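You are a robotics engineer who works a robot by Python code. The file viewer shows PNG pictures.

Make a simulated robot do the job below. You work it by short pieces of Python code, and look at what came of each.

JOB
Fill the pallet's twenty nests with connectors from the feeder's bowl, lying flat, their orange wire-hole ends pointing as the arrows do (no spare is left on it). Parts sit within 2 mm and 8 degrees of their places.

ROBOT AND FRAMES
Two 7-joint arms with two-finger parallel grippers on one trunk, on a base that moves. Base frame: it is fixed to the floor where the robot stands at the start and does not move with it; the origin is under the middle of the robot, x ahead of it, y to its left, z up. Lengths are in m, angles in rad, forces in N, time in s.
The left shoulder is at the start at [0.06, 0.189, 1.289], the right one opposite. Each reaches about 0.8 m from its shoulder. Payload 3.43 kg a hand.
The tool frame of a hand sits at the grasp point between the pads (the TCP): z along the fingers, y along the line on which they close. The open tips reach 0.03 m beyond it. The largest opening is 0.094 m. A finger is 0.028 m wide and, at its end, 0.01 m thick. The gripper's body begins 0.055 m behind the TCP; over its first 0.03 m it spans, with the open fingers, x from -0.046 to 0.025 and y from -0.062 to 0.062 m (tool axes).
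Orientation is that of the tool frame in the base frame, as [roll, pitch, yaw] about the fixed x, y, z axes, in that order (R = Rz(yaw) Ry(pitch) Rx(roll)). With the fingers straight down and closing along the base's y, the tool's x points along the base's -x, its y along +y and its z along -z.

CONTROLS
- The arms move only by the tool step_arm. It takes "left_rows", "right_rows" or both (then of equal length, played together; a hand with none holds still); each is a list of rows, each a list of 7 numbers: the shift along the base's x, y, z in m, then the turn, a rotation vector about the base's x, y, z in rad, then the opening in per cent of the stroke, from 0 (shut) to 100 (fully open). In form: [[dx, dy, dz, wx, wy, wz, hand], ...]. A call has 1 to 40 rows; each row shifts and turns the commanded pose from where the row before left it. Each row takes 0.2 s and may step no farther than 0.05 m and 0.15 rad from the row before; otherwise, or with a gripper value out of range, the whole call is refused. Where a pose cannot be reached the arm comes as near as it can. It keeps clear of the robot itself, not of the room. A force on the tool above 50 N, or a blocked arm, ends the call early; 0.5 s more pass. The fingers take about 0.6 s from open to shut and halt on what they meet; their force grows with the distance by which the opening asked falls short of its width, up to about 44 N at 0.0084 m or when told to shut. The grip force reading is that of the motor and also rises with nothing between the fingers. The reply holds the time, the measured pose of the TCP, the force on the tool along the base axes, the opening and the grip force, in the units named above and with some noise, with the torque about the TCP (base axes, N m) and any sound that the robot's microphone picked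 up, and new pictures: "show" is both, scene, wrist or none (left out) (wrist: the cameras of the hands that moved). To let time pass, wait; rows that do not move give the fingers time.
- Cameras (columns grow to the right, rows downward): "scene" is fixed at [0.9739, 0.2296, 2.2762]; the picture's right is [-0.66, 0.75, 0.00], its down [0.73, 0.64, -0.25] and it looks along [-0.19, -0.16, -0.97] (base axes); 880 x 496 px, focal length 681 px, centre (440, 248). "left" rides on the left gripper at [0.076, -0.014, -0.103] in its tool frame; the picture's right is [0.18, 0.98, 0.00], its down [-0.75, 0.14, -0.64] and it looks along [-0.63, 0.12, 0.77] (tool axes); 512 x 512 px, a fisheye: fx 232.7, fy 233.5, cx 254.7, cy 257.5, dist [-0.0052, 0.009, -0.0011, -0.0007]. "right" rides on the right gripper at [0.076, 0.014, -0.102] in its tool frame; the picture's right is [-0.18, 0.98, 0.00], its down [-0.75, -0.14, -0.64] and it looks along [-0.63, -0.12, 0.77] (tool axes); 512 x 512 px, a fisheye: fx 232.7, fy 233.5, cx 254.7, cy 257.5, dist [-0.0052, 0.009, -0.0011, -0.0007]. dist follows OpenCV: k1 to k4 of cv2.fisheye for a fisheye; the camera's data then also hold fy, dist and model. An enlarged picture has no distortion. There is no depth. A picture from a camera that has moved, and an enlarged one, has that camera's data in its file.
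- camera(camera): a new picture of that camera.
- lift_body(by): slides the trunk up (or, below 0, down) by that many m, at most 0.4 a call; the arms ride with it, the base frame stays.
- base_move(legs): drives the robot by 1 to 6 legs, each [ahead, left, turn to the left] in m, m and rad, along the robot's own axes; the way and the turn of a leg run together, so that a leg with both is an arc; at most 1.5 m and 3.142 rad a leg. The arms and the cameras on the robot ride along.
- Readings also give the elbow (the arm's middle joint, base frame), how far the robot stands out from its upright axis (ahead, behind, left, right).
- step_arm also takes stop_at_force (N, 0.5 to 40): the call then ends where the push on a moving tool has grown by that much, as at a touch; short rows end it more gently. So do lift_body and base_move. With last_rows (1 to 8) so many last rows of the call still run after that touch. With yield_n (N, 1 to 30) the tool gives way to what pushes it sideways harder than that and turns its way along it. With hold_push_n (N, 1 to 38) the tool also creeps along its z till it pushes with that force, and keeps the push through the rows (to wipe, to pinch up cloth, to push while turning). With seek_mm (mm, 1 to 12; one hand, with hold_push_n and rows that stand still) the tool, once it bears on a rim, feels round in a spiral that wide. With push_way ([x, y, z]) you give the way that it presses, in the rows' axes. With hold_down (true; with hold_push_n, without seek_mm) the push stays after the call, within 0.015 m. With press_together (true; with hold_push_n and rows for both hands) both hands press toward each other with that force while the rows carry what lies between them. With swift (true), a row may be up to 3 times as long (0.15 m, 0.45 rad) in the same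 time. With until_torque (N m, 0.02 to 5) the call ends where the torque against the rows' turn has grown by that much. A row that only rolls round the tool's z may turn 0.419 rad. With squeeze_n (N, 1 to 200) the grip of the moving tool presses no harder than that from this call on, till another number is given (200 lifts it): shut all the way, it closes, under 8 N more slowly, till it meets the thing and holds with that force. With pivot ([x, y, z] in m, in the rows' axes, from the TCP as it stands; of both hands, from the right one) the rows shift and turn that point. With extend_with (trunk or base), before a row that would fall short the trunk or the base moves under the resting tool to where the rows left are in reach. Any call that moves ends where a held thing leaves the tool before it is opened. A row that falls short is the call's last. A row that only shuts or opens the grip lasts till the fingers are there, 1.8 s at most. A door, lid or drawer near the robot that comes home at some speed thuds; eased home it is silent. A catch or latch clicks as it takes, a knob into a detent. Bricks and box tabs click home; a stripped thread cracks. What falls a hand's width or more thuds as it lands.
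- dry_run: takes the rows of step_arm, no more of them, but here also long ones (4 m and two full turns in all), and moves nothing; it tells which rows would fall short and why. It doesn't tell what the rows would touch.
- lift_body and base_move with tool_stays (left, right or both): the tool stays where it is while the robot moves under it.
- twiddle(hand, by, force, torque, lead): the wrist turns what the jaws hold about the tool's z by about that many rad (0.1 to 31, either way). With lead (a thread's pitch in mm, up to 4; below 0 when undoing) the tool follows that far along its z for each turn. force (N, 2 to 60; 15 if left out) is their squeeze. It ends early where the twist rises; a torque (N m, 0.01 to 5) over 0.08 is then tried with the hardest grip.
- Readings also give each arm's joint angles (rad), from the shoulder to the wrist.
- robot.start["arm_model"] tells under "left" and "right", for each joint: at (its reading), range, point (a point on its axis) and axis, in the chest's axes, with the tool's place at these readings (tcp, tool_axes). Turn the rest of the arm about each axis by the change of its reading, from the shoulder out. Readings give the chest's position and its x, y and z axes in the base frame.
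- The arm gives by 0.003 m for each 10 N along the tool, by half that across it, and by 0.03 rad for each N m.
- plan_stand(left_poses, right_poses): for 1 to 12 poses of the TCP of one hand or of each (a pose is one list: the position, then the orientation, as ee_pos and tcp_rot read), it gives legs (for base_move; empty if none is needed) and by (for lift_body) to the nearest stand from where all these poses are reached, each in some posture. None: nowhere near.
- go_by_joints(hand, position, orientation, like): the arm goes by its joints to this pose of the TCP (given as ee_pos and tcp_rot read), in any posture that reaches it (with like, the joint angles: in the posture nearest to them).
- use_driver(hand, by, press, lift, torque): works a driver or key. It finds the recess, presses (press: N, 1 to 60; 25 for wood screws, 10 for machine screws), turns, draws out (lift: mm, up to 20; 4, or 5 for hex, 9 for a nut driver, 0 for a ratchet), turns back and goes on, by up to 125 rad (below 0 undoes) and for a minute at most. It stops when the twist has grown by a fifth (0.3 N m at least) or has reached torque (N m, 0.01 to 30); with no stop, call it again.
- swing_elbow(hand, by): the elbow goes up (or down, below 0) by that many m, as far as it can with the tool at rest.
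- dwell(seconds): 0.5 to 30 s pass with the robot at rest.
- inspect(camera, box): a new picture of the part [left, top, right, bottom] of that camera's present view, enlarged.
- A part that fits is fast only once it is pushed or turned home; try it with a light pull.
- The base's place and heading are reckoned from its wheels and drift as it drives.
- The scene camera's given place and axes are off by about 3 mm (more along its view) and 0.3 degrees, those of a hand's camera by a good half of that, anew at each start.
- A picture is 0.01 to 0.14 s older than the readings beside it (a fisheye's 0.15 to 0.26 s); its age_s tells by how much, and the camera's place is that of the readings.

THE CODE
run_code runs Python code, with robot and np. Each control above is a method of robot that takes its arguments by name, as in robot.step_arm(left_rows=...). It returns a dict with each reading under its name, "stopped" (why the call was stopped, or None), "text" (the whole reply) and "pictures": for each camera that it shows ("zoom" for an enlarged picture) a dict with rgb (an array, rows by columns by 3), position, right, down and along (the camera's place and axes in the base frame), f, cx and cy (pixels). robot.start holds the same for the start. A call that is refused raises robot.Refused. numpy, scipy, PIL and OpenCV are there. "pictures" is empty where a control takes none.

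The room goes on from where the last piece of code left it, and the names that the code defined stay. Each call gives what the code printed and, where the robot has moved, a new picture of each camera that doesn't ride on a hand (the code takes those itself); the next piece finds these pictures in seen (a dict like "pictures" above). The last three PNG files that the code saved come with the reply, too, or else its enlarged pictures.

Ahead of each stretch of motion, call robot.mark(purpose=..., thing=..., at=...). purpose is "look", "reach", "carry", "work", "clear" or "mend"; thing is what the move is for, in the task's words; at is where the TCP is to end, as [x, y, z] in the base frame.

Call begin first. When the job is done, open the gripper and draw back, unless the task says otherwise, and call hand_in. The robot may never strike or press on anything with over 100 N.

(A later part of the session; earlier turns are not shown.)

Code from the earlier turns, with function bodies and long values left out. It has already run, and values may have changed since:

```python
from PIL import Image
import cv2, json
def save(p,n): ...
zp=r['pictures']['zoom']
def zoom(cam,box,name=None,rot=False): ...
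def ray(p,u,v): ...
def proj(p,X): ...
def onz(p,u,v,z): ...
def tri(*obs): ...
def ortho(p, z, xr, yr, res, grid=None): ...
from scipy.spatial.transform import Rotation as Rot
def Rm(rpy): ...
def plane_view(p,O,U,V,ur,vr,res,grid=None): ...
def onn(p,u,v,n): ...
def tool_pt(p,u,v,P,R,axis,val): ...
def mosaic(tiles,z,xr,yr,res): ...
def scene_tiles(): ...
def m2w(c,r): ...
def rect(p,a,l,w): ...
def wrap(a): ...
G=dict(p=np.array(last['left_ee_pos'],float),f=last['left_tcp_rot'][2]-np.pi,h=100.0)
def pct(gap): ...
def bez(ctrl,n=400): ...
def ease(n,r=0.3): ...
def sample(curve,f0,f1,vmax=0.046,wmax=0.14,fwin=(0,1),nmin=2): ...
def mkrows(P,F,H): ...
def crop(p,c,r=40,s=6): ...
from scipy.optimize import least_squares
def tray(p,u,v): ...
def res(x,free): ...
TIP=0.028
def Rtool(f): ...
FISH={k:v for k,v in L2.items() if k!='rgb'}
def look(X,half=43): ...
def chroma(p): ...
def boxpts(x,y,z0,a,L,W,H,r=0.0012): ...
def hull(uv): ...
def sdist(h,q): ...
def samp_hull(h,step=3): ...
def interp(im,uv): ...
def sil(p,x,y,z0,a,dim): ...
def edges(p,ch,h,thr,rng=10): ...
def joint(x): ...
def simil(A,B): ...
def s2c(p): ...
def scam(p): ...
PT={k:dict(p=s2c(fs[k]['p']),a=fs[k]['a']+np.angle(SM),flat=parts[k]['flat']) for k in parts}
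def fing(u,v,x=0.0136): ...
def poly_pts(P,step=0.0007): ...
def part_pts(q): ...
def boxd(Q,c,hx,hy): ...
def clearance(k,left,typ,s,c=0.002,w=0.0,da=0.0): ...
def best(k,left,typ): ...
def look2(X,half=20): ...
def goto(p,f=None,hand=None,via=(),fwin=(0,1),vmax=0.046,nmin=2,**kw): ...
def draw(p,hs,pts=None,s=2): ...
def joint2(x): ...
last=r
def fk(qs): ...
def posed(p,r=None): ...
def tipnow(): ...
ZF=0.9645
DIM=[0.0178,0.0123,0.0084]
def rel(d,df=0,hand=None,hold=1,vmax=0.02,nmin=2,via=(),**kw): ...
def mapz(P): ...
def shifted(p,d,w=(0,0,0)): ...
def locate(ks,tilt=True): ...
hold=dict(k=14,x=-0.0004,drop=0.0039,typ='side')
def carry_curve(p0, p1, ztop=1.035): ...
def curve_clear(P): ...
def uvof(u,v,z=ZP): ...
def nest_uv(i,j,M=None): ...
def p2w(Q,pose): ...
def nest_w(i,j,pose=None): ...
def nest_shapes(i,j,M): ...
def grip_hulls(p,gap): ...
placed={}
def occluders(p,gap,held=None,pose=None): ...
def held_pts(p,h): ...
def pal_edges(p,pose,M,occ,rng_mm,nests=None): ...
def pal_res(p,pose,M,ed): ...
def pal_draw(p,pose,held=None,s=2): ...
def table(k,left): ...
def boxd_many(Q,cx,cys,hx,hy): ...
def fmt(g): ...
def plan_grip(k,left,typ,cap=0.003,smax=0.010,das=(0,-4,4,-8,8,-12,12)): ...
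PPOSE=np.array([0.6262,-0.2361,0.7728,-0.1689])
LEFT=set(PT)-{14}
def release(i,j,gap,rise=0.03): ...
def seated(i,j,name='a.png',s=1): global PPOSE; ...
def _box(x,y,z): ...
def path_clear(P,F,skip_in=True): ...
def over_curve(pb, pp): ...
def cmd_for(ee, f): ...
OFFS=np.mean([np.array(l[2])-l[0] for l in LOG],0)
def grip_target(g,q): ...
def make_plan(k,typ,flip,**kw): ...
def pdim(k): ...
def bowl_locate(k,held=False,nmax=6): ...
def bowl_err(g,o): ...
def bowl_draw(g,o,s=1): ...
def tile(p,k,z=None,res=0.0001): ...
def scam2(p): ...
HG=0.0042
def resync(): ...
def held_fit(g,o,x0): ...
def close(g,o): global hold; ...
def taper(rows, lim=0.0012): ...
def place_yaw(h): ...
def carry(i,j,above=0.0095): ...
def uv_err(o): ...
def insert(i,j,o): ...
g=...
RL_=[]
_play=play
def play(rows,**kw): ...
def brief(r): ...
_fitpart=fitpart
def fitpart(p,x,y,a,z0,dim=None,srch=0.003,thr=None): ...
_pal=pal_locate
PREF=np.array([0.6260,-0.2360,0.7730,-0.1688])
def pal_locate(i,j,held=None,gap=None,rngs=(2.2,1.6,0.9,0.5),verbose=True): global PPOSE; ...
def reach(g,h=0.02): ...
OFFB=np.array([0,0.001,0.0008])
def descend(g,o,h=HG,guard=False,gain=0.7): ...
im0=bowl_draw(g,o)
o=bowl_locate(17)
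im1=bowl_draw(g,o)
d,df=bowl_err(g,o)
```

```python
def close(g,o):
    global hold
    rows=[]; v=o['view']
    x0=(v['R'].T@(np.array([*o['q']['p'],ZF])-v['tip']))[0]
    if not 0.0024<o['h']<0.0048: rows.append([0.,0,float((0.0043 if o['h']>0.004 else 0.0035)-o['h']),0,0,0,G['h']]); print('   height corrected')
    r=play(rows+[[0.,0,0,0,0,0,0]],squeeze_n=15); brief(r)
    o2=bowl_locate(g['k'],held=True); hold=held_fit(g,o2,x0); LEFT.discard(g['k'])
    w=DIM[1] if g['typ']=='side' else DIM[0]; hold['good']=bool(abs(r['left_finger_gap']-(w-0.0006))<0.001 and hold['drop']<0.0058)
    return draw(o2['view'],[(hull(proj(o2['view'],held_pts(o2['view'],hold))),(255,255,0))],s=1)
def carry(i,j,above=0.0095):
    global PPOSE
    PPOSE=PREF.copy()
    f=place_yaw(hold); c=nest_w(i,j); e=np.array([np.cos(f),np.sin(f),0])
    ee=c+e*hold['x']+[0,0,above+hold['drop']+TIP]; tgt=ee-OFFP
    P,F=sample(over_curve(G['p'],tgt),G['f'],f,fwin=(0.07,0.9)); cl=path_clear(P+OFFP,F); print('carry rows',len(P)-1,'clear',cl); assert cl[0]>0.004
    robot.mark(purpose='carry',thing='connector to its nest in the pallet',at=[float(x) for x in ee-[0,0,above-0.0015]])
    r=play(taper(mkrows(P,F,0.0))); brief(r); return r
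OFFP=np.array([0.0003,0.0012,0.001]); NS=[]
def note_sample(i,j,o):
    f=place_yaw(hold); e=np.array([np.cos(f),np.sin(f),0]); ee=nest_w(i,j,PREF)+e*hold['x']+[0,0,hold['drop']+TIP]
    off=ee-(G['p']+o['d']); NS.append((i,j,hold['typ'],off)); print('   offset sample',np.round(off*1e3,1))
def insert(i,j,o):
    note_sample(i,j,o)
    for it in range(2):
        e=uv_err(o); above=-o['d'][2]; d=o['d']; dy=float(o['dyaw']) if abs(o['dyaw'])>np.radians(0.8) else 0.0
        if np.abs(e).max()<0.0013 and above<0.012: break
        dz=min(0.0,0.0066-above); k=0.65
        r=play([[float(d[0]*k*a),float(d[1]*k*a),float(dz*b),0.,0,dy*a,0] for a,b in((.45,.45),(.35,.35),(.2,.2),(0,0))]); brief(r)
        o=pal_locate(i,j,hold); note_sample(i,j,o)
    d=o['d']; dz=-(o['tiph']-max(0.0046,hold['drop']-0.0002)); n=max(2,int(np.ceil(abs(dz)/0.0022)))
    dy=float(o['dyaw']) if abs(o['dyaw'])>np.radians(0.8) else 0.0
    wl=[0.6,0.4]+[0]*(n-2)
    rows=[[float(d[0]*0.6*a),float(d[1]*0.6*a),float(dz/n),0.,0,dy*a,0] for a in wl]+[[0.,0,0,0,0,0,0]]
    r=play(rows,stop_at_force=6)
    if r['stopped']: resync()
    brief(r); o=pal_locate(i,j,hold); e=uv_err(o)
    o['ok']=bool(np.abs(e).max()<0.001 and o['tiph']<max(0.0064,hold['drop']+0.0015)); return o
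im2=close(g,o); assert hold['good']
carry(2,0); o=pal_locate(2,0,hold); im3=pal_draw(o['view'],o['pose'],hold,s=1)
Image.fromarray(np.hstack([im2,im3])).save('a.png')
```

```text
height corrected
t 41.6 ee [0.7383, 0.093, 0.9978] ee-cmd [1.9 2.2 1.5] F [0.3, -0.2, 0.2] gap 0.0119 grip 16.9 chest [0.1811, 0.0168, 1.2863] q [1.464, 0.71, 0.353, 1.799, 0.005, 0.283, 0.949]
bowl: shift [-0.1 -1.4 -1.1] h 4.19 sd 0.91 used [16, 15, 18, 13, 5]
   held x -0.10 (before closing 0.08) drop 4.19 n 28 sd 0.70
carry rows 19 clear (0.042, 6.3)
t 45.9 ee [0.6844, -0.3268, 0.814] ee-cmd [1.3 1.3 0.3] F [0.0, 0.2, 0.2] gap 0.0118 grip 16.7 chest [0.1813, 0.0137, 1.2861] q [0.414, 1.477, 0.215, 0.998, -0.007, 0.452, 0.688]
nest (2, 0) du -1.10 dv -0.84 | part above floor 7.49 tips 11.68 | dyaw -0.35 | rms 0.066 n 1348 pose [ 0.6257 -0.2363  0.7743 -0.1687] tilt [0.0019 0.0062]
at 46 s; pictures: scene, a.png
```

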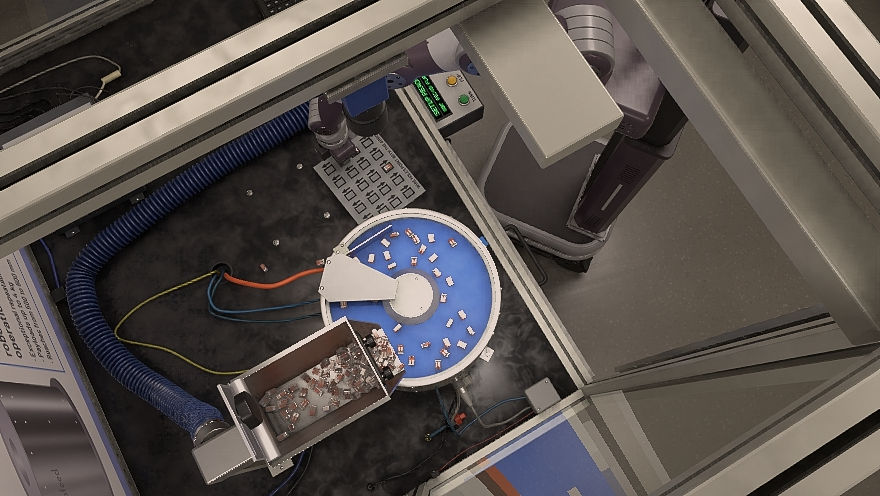

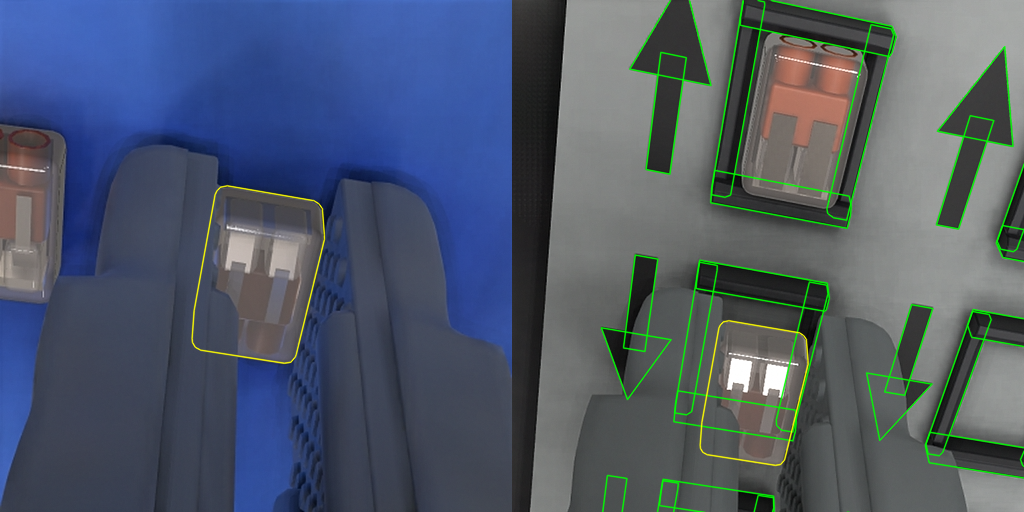

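```python
def finish(i,j,o,nxt):
    global g
    o=insert(i,j,o); im1=pal_draw(o['view'],o['pose'],hold,s=1); print('ok',o['ok'])
    if not o['ok']: return o,[im1]
    return o,[im1,let_go(i,j,nxt)]
def let_go(i,j,nxt):
    global g
    w=DIM[1] if hold['typ']=='side' else DIM[0]; gap=w+0.0052
    if nxt:
        g=make_plan(*nxt)
        if w+0.0042<=g['gap']<=w+(0.013 if hold['typ']=='side' else 0.0065): gap=g['gap']
        elif abs(g['gap']-gap)<0.0032: gap=g['gap']+0.0032
    release(i,j,gap); return seated(i,j,None)
o,ims=finish(2,0,o,(16,'side',True)); Image.fromarray(np.hstack(ims)).save('a.png')
```

```text
offset sample [ 1.5  1.8 -1. ]
STOPPED: stopped in row 5 (left hand): the force on the tool changed by as much as was asked; the commanded pose now lies on the row's line, as far along as the tool got
t 47.5 ee [0.6818, -0.328, 0.8091] ee-cmd [-0.2  1.5  0.4] F [-0.9, -0.5, -0.9] gap 0.0118 grip 16.6 chest [0.1811, 0.0138, 1.286] q [0.412, 1.491, 0.211, 0.986, -0.003, 0.457, 0.688]
nest (2, 0) du 0.02 dv 0.80 | part above floor 4.31 tips 8.51 | dyaw -0.25 | rms 0.062 n 1261 pose [ 0.6243 -0.2362  0.7726 -0.167 ] tilt [0.0035 0.0045]
ok False
at 47 s; pictures: scene, a.png
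```

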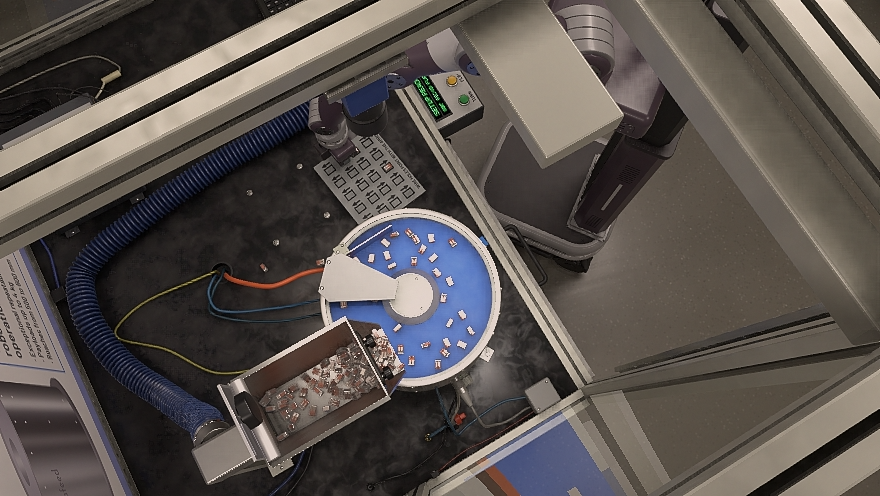

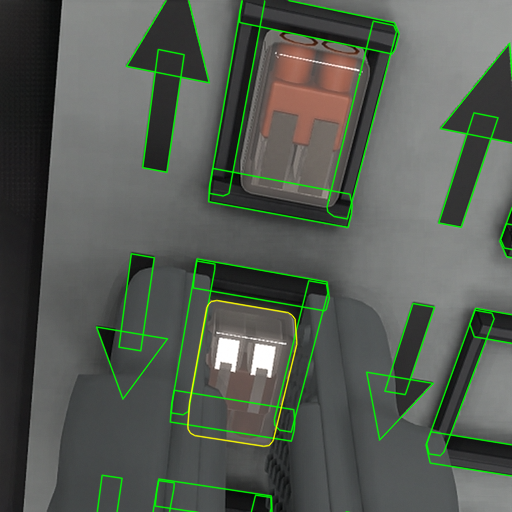

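```python
tp,fy=tipnow(); v=look(tp+[0,0,-0.0],26); v=shifted(v,0,Rot.from_matrix(o['view']['R']@v['R'].T).as_rotvec())
v['rgb']=(255*(v['rgb']/255.)**0.55).astype(np.uint8)
Image.fromarray(np.hstack([draw(v,[],s=1.5),pal_draw(v,o['pose'],hold,s=1.5)])).save('a.png')
print(last['text'])
```

```text
t: 47.5
left_ee_pos: [0.6818, -0.328, 0.8091]
left_tcp_rot: [3.137, -0.003, 2.979]
left_wrist_force: [-0.9, -0.5, -0.9]
left_ft_torque: [0.01, 0.05, -0.01]
left_finger_gap: 0.0118
left_grasp_force: 16.6
left_joint angles: [0.412, 1.491, 0.211, 0.986, -0.003, 0.457, 0.688]
left_elbow: [0.582, -0.2162, 1.2391]
right_ee_pos: [0.1315, -0.3299, 1.2531]
right_tcp_rot: [-3.14, -0.002, 1.882]
right_wrist_force: [0.5, 0.0, 0.1]
right_ft_torque: [-0.01, 0.03, 0.01]
right_finger_gap: 0.0938
right_grasp_force: 0.0
right_joint angles: [-0.141, -0.089, 0.115, 2.229, 0.0, 0.888, 0.141]
right_elbow: [0.0287, -0.1206, 1.5997]
left joints allow a turn about the tool's z of: [3.665, -2.269]
trunk travel left (down, up): [-0.859, 0.131]
robot x, y, heading: [0.1769, 0.0166, -1.258]
stands out: [0.538, 0.264, 0.422, 0.262]
chest position: [0.1811, 0.0138, 1.286]
chest axes: [[0.3072, -0.9516, -0.0014], [0.9516, 0.3072, -0.0006], [0.001, -0.0011, 1.0]]
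stopped in row 5 (left hand): the force on the tool changed by as much as was asked; the commanded pose now lies on the row's line, as far along as the tool got
at 47 s; pictures: a.png
```

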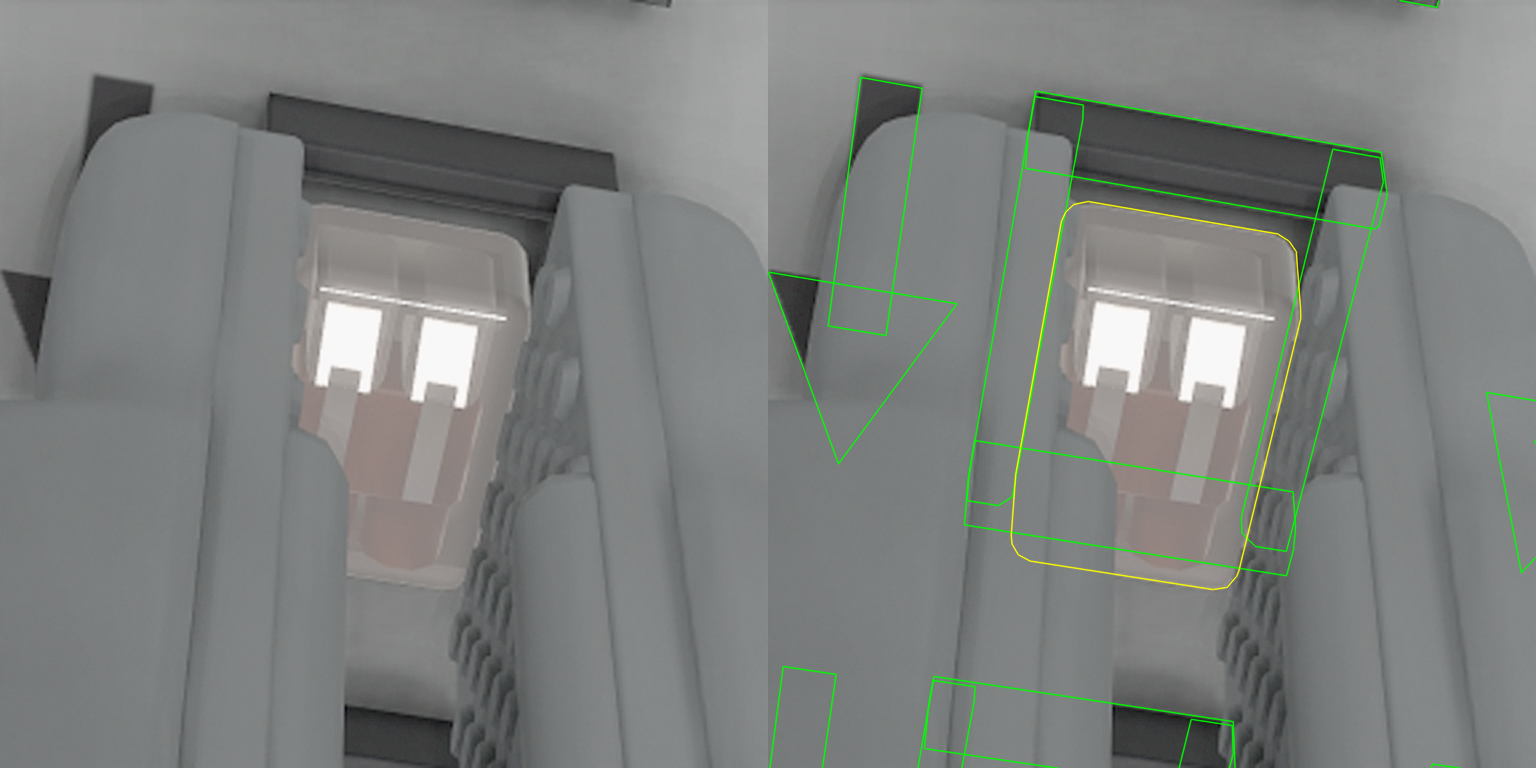

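```python
d=o['d']; dz=-(o['tiph']-0.005)
r=play([[float(d[0]*0.3),float(d[1]*0.3),float(dz/3),0.,0,0,0],[float(d[0]*0.2),float(d[1]*0.2),float(dz/3),0.,0,0,0],[0.,0,float(dz/3),0,0,0,0],[0.,0,0,0,0,0,0]],stop_at_force=8)
if r['stopped']: resync()
brief(r); o=pal_locate(2,0,hold); Image.fromarray(pal_draw(o['view'],o['pose'],hold,s=2)).save('a.png')
```

```text
t 48.5 ee [0.6832, -0.327, 0.8065] ee-cmd [1.1 2.1 1.3] F [-2.4, 0.0, 2.2] gap 0.0118 grip 16.6 chest [0.1809, 0.0139, 1.2861] q [0.414, 1.501, 0.209, 0.976, -0.003, 0.457, 0.684]
nest (2, 0) du -0.02 dv 0.43 | part above floor 2.77 tips 6.97 | dyaw -0.17 | rms 0.063 n 1231 pose [ 0.6255 -0.2357  0.7715 -0.1656] tilt [0.0031 0.0025]
at 49 s; pictures: scene, a.png
```

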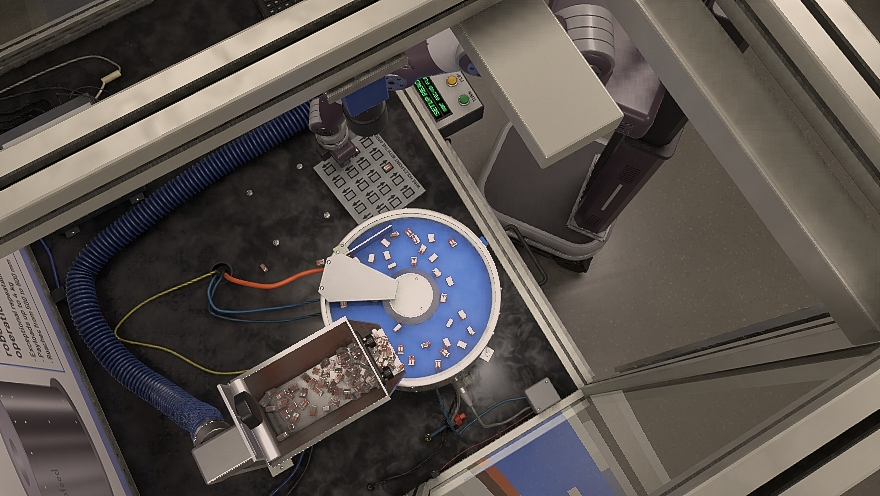

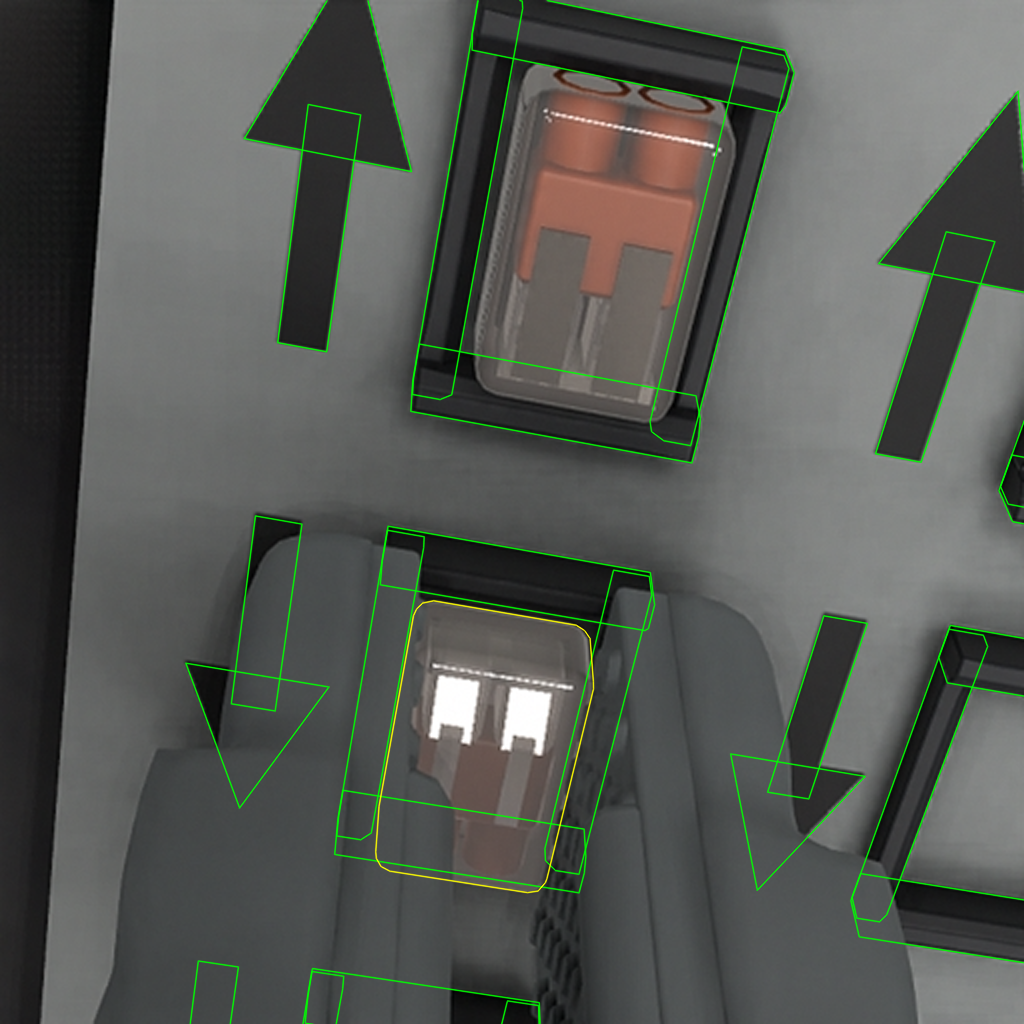

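```python
r=play([[-0.0005,0.0002,-0.0007,0.,0,0,0],[0.,0,-0.0007,0,0,0,0],[0.,0,0,0,0,0,0]],stop_at_force=8)
if r['stopped']: resync()
brief(r); o=pal_locate(2,0,hold); im1=pal_draw(o['view'],o['pose'],hold,s=1)
ims=[im1]
if o['tiph']<0.0066: ims.append(let_go(2,0,(16,'side',True)))
Image.fromarray(np.hstack(ims)).save('a.png')
```

```text
t 49.4 ee [0.6832, -0.327, 0.8064] ee-cmd [1.6 1.9 2.6] F [-1.1, 0.2, 2.8] gap 0.0118 grip 16.8 chest [0.1808, 0.014, 1.2861] q [0.412, 1.501, 0.209, 0.976, -0.005, 0.456, 0.688]
nest (2, 0) du 0.01 dv -0.00 | part above floor 1.49 tips 5.68 | dyaw -0.24 | rms 0.060 n 1203 pose [ 0.6256 -0.236   0.7727 -0.1668] tilt [0.0052 0.0022]
plan 16 side clr 2.8 s -0 da 0 w 0.0 gap 18.3 xy [0.7634 0.0774] f 69
seated view: pallet moved [0.8343 0.4998 3.7714] rms 0.055
at 51 s; pictures: scene, a.png
```

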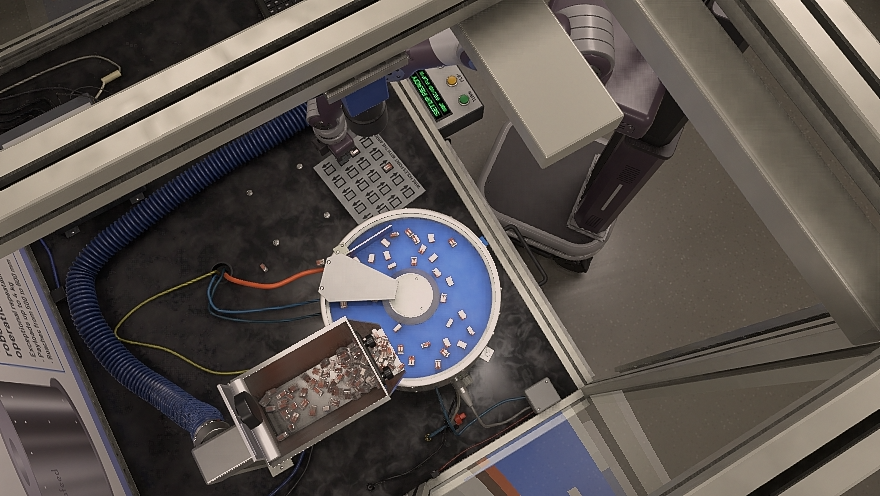

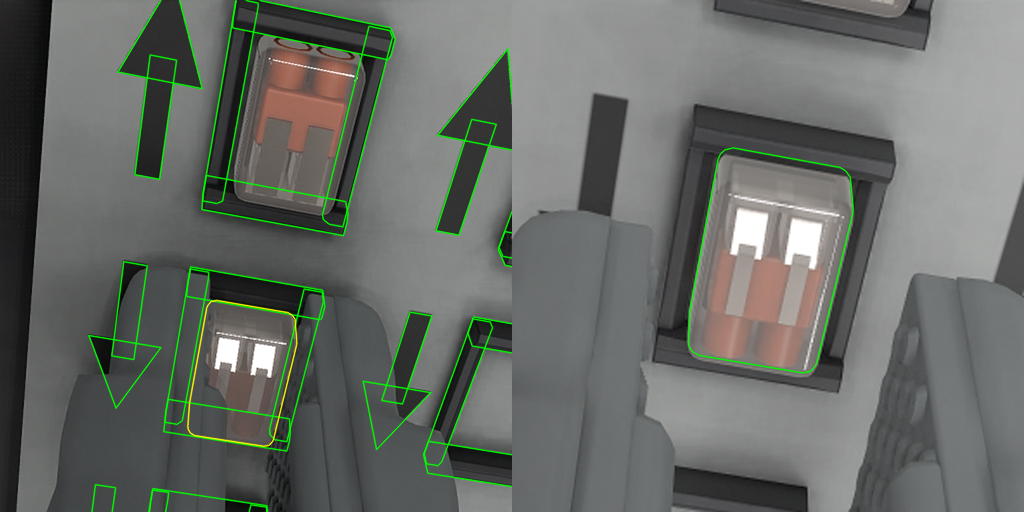

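```python
_taper=taper
def taper(rows,lim=0.0012):
    r=_taper(rows,lim); return r+[r[-1]]
def insert(i,j,o):
    note_sample(i,j,o)
    for it in range(2):
        e=uv_err(o); above=-o['d'][2]; d=o['d']; dy=float(o['dyaw']) if abs(o['dyaw'])>np.radians(0.8) else 0.0
        if np.abs(e).max()<0.0013 and above<0.0125: break
        dz=min(0.0,0.0066-above); k=0.65
        r=play([[float(d[0]*k*a),float(d[1]*k*a),float(dz*b),0.,0,dy*a,0] for a,b in((.45,.45),(.35,.35),(.2,.2),(0,0),(0,0))]); brief(r)
        o=pal_locate(i,j,hold); note_sample(i,j,o)
    d=o['d']; dz=-(o['tiph']-max(0.0050,hold['drop'])); n=max(2,int(np.ceil(abs(dz)/0.0025)))
    dy=float(o['dyaw']) if abs(o['dyaw'])>np.radians(0.8) else 0.0
    wl=[0.6,0.4]+[0]*(n-2)
    rows=[[float(d[0]*0.6*a),float(d[1]*0.6*a),float(dz/n),0.,0,dy*a,0] for a in wl]+[[0.,0,0,0,0,0,0]]*2
    r=play(rows,stop_at_force=12)
    if r['stopped']: resync()
    brief(r); o=pal_locate(i,j,hold); e=uv_err(o)
    o['ok']=bool(np.abs(e).max()<0.001 and o['tiph']<max(0.0068,hold['drop']+0.0025)); return o
def pick(g,h=0.02):
    k=g['k']; reach(g,h); o=bowl_locate(k); im0=bowl_draw(g,o); d,df=bowl_err(g,o)
    if not(np.linalg.norm(d)<0.004 and o['cov']>0.5): return o,[im0],False
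    descend(g,o); o=bowl_locate(k); im1=bowl_draw(g,o); d,df=bowl_err(g,o)
    if not(np.linalg.norm(d)<0.0028 and o['h']<0.007 and last['left_wrist_force'][2]<2.5): return o,[im0,im1],False
    im2=close(g,o); return o,[im0,im2],hold['good']
def show(ims,name='a.png'):
    ims=list(ims)
    if len(ims)>2:
        while len(ims)%2: ims.append(np.zeros_like(ims[0]))
        Image.fromarray(np.vstack([np.hstack(ims[i:i+2]) for i in range(0,len(ims),2)])).save(name)
    else: Image.fromarray(np.hstack(ims)).save(name)
o,ims,ok=pick(g); print(ok)
zp2=zoom('scene',[300,120,440,240])
a=cv2.cvtColor(zp['rgb'],cv2.COLOR_RGB2GRAY).astype(np.float32); b=cv2.cvtColor(zp2['rgb'],cv2.COLOR_RGB2GRAY).astype(np.float32)
for (y0,y1,x0,x1) in [(240,400,290,450),(200,340,540,680)]:
    print(cv2.phaseCorrelate(a[y0:y1,x0:x1].copy(),b[y0:y1,x0:x1].copy(),cv2.createHanningWindow((x1-x0,y1-y0),cv2.CV_32F)))
show(ims); save(zp2,'b.png')
```

```text
reach rows 18 clear (0.0481, 10.6)
t 55.4 ee [0.7646, 0.0784, 1.012] ee-cmd [1.2 2.  0.3] F [-0.7, -0.2, 0.0] gap 0.0186 grip 0.1 chest [0.1807, 0.0172, 1.2861] q [1.415, 0.675, 0.401, 1.672, 0.002, 0.393, 1.052]
bowl: shift [-0.   0.6 -0.4] h 19.11 sd 0.88 used [15, 13, 5, 12, 7, 30] | part vs map [-0.1  0.1] -0.2 cov 1.00
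   err fwd -1.77 left 0.58 yaw -0.53
   err fwd -1.77 left 0.58 yaw -0.53
t 56.7 ee [0.7638, 0.0774, 0.9994] ee-cmd [1.2 2.  2.6] F [0.0, -0.6, 0.4] gap 0.0186 grip 0.0 chest [0.1807, 0.0171, 1.2861] q [1.41, 0.707, 0.414, 1.656, 0.003, 0.365, 1.056]
bowl: shift [ 0.1 -0.8 -1.6] h 5.26 sd 0.90 used [15, 13, 5, 12, 7, 30] | part vs map [-0.1  0. ] 0.2 cov 0.86
   err fwd 0.65 left 0.86 yaw -0.09
   height corrected
t 57.9 ee [0.766, 0.0793, 0.9973] ee-cmd [3.4 3.9 1.5] F [-0.6, 0.5, -0.2] gap 0.0117 grip 16.9 chest [0.1806, 0.0172, 1.2861] q [1.414, 0.714, 0.412, 1.648, 0.003, 0.372, 1.059]
bowl: shift [-1.9 -1.6 -0.5] h 4.32 sd 0.87 used [15, 13, 5, 12, 30, 29]
   held x 0.17 (before closing -0.66) drop 4.32 n 27 sd 0.75
True
((-0.2969856023714357, 0.22434273001996985), 1.0308188995718957)
((-0.35597522803549, -0.13390630645740487), 1.0198381061171309)
at 58 s; pictures: scene, a.png, b.png
```

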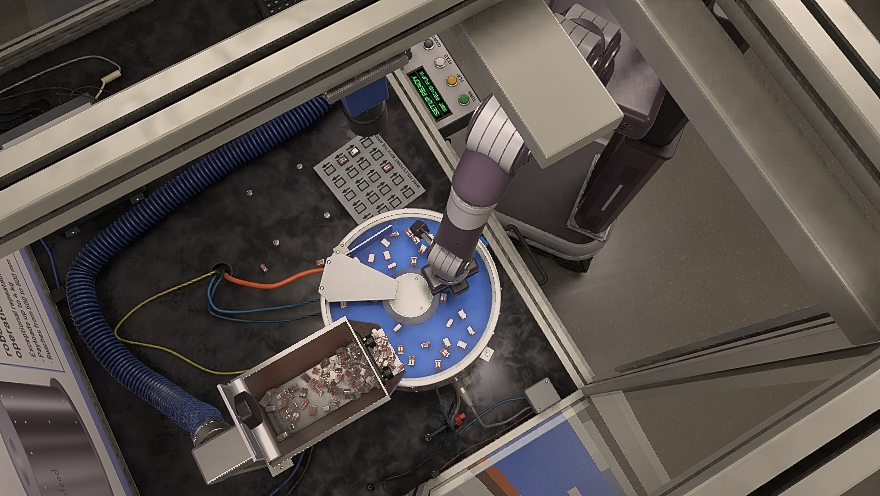

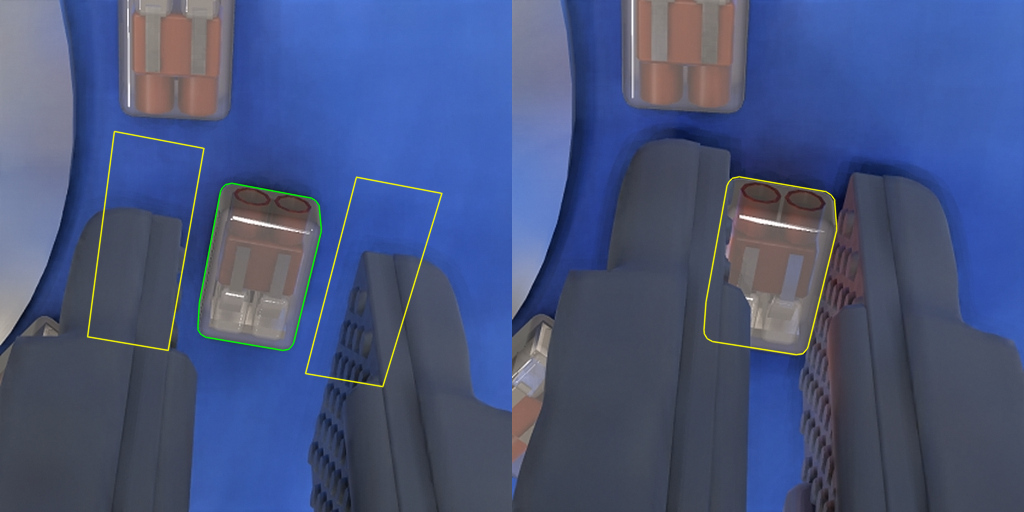

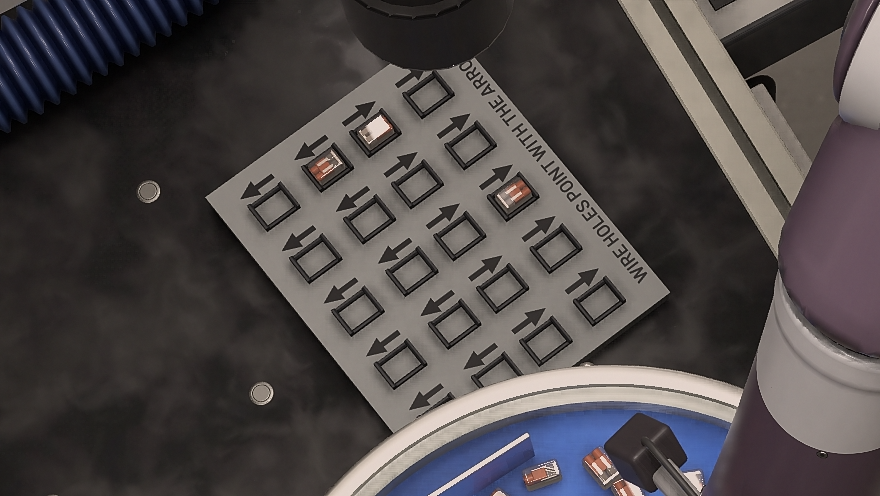

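```python
HG=0.0034
def pick(g,h=0.02):
    k=g['k']; reach(g,h); o=bowl_locate(k); im0=bowl_draw(g,o); d,df=bowl_err(g,o)
    if not(np.linalg.norm(d)<0.004 and o['cov']>0.5): return o,[im0],False
    descend(g,o,HG); o=bowl_locate(k); im1=bowl_draw(g,o); d,df=bowl_err(g,o)
    if not(np.linalg.norm(d)<0.0028 and o['h']<0.007 and last['left_wrist_force'][2]<2.5): return o,[im0,im1],False
    im2=close(g,o); return o,[im0,im2],hold['good']
def place(i,j,nxt):
    global PREF
    # the orange end must point as the arrow does
    a=PT[hold['k']]['a']-wrap(tipnow()[1])+place_yaw(hold); want=PREF[3]+(np.pi if i<2 else 0)
    assert abs(wrap(a-want))<0.5 and (i,j) not in placed,(np.degrees(a),np.degrees(want))
    carry(i,j); o=pal_locate(i,j,hold)
    if o['rms']>0.1 or np.linalg.norm(o['d'][:2])>0.005: return o,[pal_draw(o['view'],o['pose'],hold,s=1)]
    return finish(i,j,o,nxt)
PREF=np.array([0.6258,-0.2360,0.7730,-0.1680])
o,ims=place(1,1,(20,'end',True)); show(ims)
```

```text
carry rows 17 clear (0.0425, 5.7)
t 62.0 ee [0.6601, -0.2818, 0.8151] ee-cmd [3.7 1.2 1.3] F [0.4, 0.4, 0.1] gap 0.0117 grip 17.3 chest [0.1814, 0.0155, 1.2856] q [0.438, 1.297, 0.414, 1.164, -0.028, 0.265, 0.688]
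nest (1, 1) du -2.77 dv 0.07 | part above floor 9.41 tips 13.72 | dyaw -0.51 | rms 0.056 n 1718 pose [ 0.6265 -0.2354  0.7734 -0.1655] tilt [0.0089 0.0053]
   offset sample [3.  0.7 0.9]
t 63.1 ee [0.6578, -0.2822, 0.8139] ee-cmd [3.1 0.5 2.9] F [-0.4, -0.2, -1.2] gap 0.0117 grip 17.0 chest [0.1814, 0.0155, 1.2856] q [0.436, 1.3, 0.415, 1.164, -0.028, 0.26, 0.691]
nest (1, 1) du -0.94 dv -0.36 | part above floor 7.64 tips 11.95 | dyaw -0.52 | rms 0.059 n 1711 pose [ 0.626  -0.2366  0.7739 -0.1656] tilt [0.0095 0.0035]
   offset sample [3.1 1.1 1.9]
t 64.3 ee [0.6574, -0.281, 0.8073] ee-cmd [3.3 1.8 3.2] F [-0.7, -1.3, 1.1] gap 0.0117 grip 16.8 chest [0.1811, 0.0155, 1.2856] q [0.435, 1.321, 0.414, 1.148, -0.023, 0.257, 0.688]
nest (1, 1) du 0.69 dv -0.31 | part above floor 1.29 tips 5.61 | dyaw -0.48 | rms 0.054 n 1612 pose [ 0.6271 -0.2356  0.7737 -0.1649] tilt [0.0095 0.0029]
ok True
plan 20 end clr 3.0 s -0 da 0 w 0.0 gap 23.8 xy [0.7965 0.1391] f -19
seated view: pallet moved [-1.9854 -0.5747  1.6891] rms 0.049
at 66 s; pictures: scene, a.png
```

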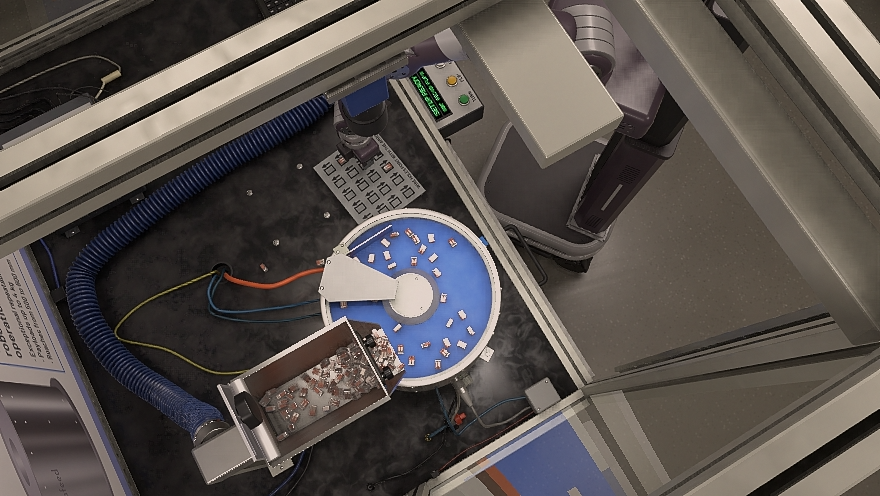

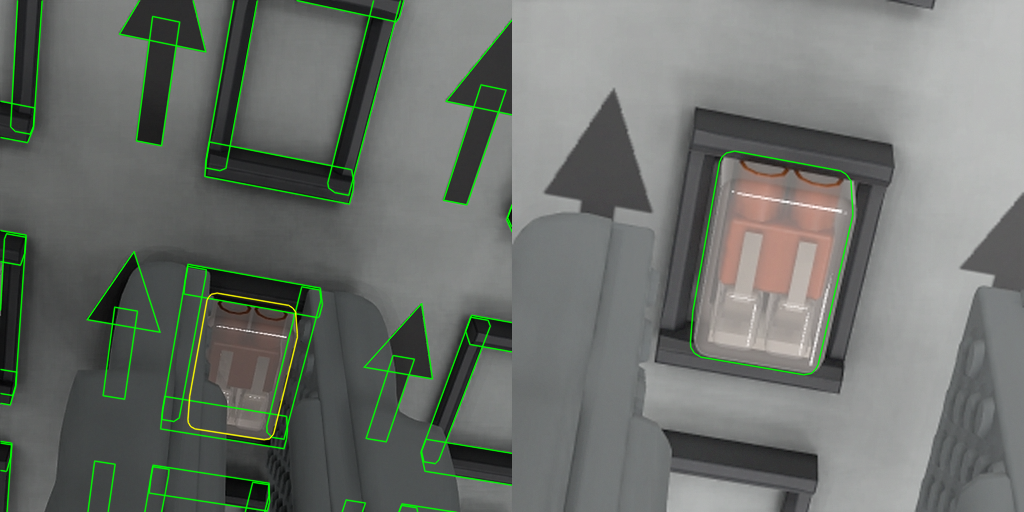

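```python
SYNC=[0]
def resync():
    off=off_now(-1); G['p']=np.array(last['left_ee_pos'])-off
def off_now(end=None):
    L_=RL_[:end][-8:]; return np.mean([np.array(l['left_ee_pos'])-l['cmd'] for l in L_],0)
def resync():
    off=off_now(-1); G['p']=np.array(last['left_ee_pos'])-off; RL_[-1]['cmd']=G['p'].copy()
_reach=reach; _carry=carry
def reach(g,h=0.02):
    global OFFB
    OFFB=off_now()+[-0.0002,-0.0008,-0.0007]; return _reach(g,h)
def carry(i,j,above=0.0095):
    global OFFP
    OFFP=off_now()+[0,-0.0003,-0.0005]; return _carry(i,j,above)
PREF=np.array([0.6260,-0.2358,0.7735,-0.1665]); print(off_now())
o,ims,ok=pick(g,0.021); print(ok); show(ims)
```

```text
[0.0022 0.0018 0.002 ]
reach rows 19 clear (0.0397, 9.6)
t 70.4 ee [0.7966, 0.1407, 1.0155] ee-cmd [2.1 2.6 3.3] F [0.3, 0.1, 0.9] gap 0.0238 grip 0.2 chest [0.1817, 0.0179, 1.2865] q [1.543, 0.794, 0.304, 1.524, -0.002, 0.515, -0.59]
bowl: shift [-0.  -1.1 -0.7] h 22.29 sd 0.82 used [15, 12, 11] | part vs map [0.2 0.1] -0.1 cov 1.00
   err fwd 0.18 left -0.42 yaw -0.93
   err fwd 0.18 left -0.42 yaw -0.93
t 71.7 ee [0.7959, 0.1415, 0.9955] ee-cmd [1.4 3.7 2.2] F [-0.1, -0.4, -0.3] gap 0.0238 grip 0.1 chest [0.1818, 0.0179, 1.2865] q [1.545, 0.841, 0.318, 1.497, -0.002, 0.482, -0.609]
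bowl: shift [ 0.7 -2.6 -2.7] h 0.33 sd 1.04 used [15] | part vs map [-0.2 -1. ] 0.4 cov 0.86
   err fwd -0.05 left -0.90 yaw 0.65
   height corrected
t 72.9 ee [0.7963, 0.1411, 0.9981] ee-cmd [1.8 3.3 1.6] F [0.6, 0.6, 0.1] gap 0.0175 grip 12.4 chest [0.1818, 0.0179, 1.2865] q [1.545, 0.834, 0.314, 1.501, -0.003, 0.49, -0.609]
bowl: shift [-0.2 -1.  -0. ] h 5.59 sd 0.49 used [15, 11]
   held x -0.97 (before closing 0.04) drop 5.59 n 61 sd 0.88
True
at 73 s; pictures: scene, a.png
```

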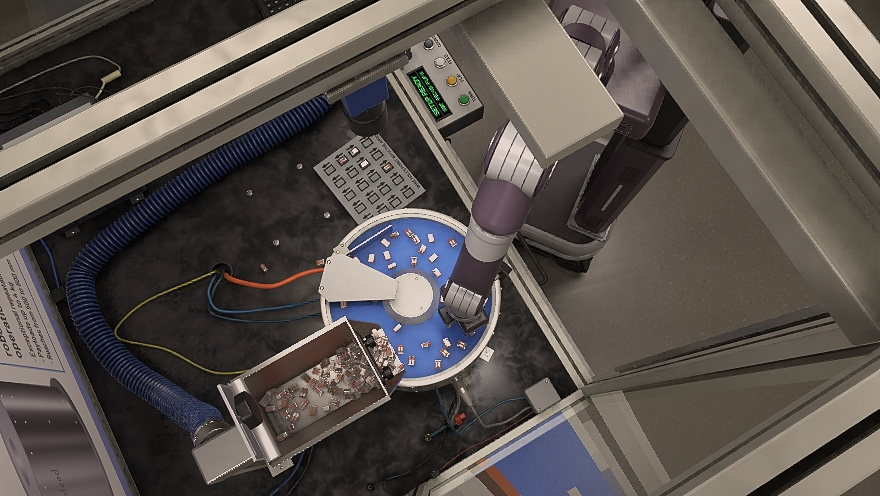

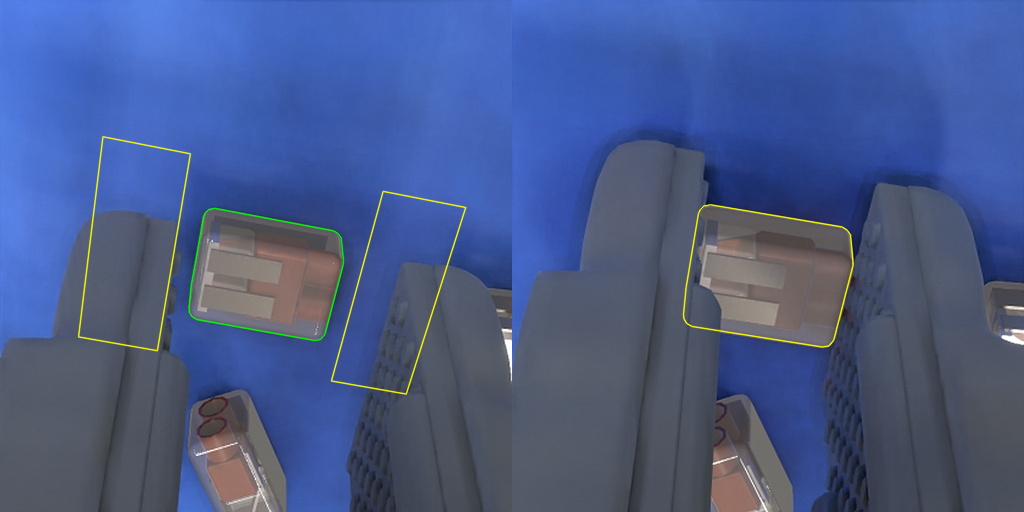

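```python
def bowl_locate(k,held=False,nmax=6):
    tp,fy=tipnow(); fp=posed(FISH); gap=last['left_finger_gap']; GH=grip_hulls(fp,gap); c=[]
    for j in LEFT:
        if j==k: continue
        X=np.array([*PT[j]['p'],ZF+0.004]); T=fp['R'].T@(X-fp['tip']); uv=proj(fp,X)
        if T[0]<-0.085 or np.hypot(uv[0]-255,uv[1]-257)>190: continue
        if min(sdist(h,uv[None])[0] for h in GH)<5 or uv[1]>268: continue
        c.append((np.linalg.norm(X-tp),j))
    zz={};ff={}
    for _,j in sorted(c)[:nmax+3]:
        z=look([*PT[j]['p'],ZF+0.004],30); f_=fitpart(z,*PT[j]['p'],PT[j]['a'],ZF,dim=pdim(j))
        if f_['cov']>0.65 and f_['rms']<0.45: zz[j]=z; ff[j]=f_
        if len(zz)>=nmax: break
    zt=look([*(tp[:2] if held else PT[k]['p']),ZF+0.004])
    if not held: ft=fitpart(zt,*PT[k]['p'],PT[k]['a'],ZF)
    # each landmark gives one ray to its middle; the reading is the prior
    obs=[(j,proj(zz[j],[*ff[j]['p'],ZF+pdim(j)[2]/2]),zz[j]) for j in zz]
    if not held and np.linalg.norm(ft['p']-PT[k]['p'])<0.005: obs.append((k,proj(zt,[*ft['p'],ZF+DIM[2]/2]),zt))
    def rs(x):
        R_=[(onz(shifted(z,x[:3],(x[4],x[5],x[3])),*uv,ZF+pdim(j)[2]/2)[:2]-PT[j]['p'])/0.00015 for j,uv,z in obs]
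        return np.concatenate(R_+[(x-[0,-0.001,-0.0007,0,0,0])/[.0015,.0015,.0006,.004,.002,.002]])
    s=least_squares(rs,np.zeros(6),x_scale=[.001]*3+[.005]*3,loss='soft_l1',f_scale=2.0); x=s.x
    sz=np.sqrt(np.linalg.inv(s.jac.T@s.jac)[2,2])
    v=shifted(zt,x[:3],(x[4],x[5],x[3])); o=dict(view=v,tip=v['tip'],yaw=wrap(fy+x[3]),h=v['tip'][2]-ZF,used=list(zz))
    msg='bowl: shift %s h %.2f +-%.2f res %s used %s'%(np.round(x[:3]*1e3,1),o['h']*1e3,sz*1e3,np.round(np.linalg.norm(s.fun[:-6].reshape(-1,2),axis=1)*0.15,1),list(zz))
    if not held:
        p0=onz(v,*proj(zt,[*ft['p'],ZF+0.004]),ZF+0.004); ft=fitpart(v,*p0[:2],ft['a'],ZF,srch=0)
        o['q']=dict(p=ft['p'],a=ft['a']); msg+=' | part vs map %s %.1f cov %.2f'%(np.round((ft['p']-PT[k]['p'])*1e3,1),np.degrees(ft['a']-PT[k]['a']),ft['cov']); o['cov']=ft['cov']
    print(msg); return o
o2=bowl_locate(20,held=True); hold=held_fit(g,o2,-0.0008); hold['good']=True
o,ims=place(1,2,(13,'end',False)); show(ims)
```

```text
bowl: shift [ 0.1 -1.4 -0.7] h 4.93 +-0.33 res [0.1 0.  0.1 0.1 0.2] used [18, 15, 13, 12, 11]
   held x -0.63 (before closing -0.80) drop 4.93 n 63 sd 0.67
carry rows 21 clear (0.033, 10.6)
t 77.7 ee [0.663, -0.2428, 0.8164] ee-cmd [2.  2.  2.2] F [-0.6, -0.6, 0.7] gap 0.0175 grip 12.1 chest [0.1806, 0.0153, 1.2856] q [0.52, 1.244, 0.457, 1.26, 0.014, 0.18, 2.14]
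nest (1, 2) du -0.35 dv -0.12 | part above floor 9.81 tips 14.74 | dyaw -0.64 | rms 0.064 n 1763 pose [ 0.6251 -0.236   0.7737 -0.1654] tilt [-0.0046  0.0036]
   offset sample [2.8 2.2 2.1]
t 79.2 ee [0.6632, -0.243, 0.8077] ee-cmd [2.4 1.9 3.3] F [0.5, 0.4, 3.6] gap 0.0175 grip 12.5 chest [0.1803, 0.0155, 1.2856] q [0.518, 1.278, 0.452, 1.232, 0.007, 0.176, 2.147]
nest (1, 2) du 0.34 dv -0.00 | part above floor 0.72 tips 5.65 | dyaw -0.61 | rms 0.074 n 1636 pose [ 0.6261 -0.2362  0.7741 -0.1649] tilt [-0.0021  0.0023]
ok True
plan 13 end clr 2.9 s -0 da 0 w 0.0 gap 23.8 xy [0.7498 0.0222] f 86
seated view: pallet moved [-0.973  -1.6201  1.1059] rms 0.063
at 81 s; pictures: scene, a.png
```

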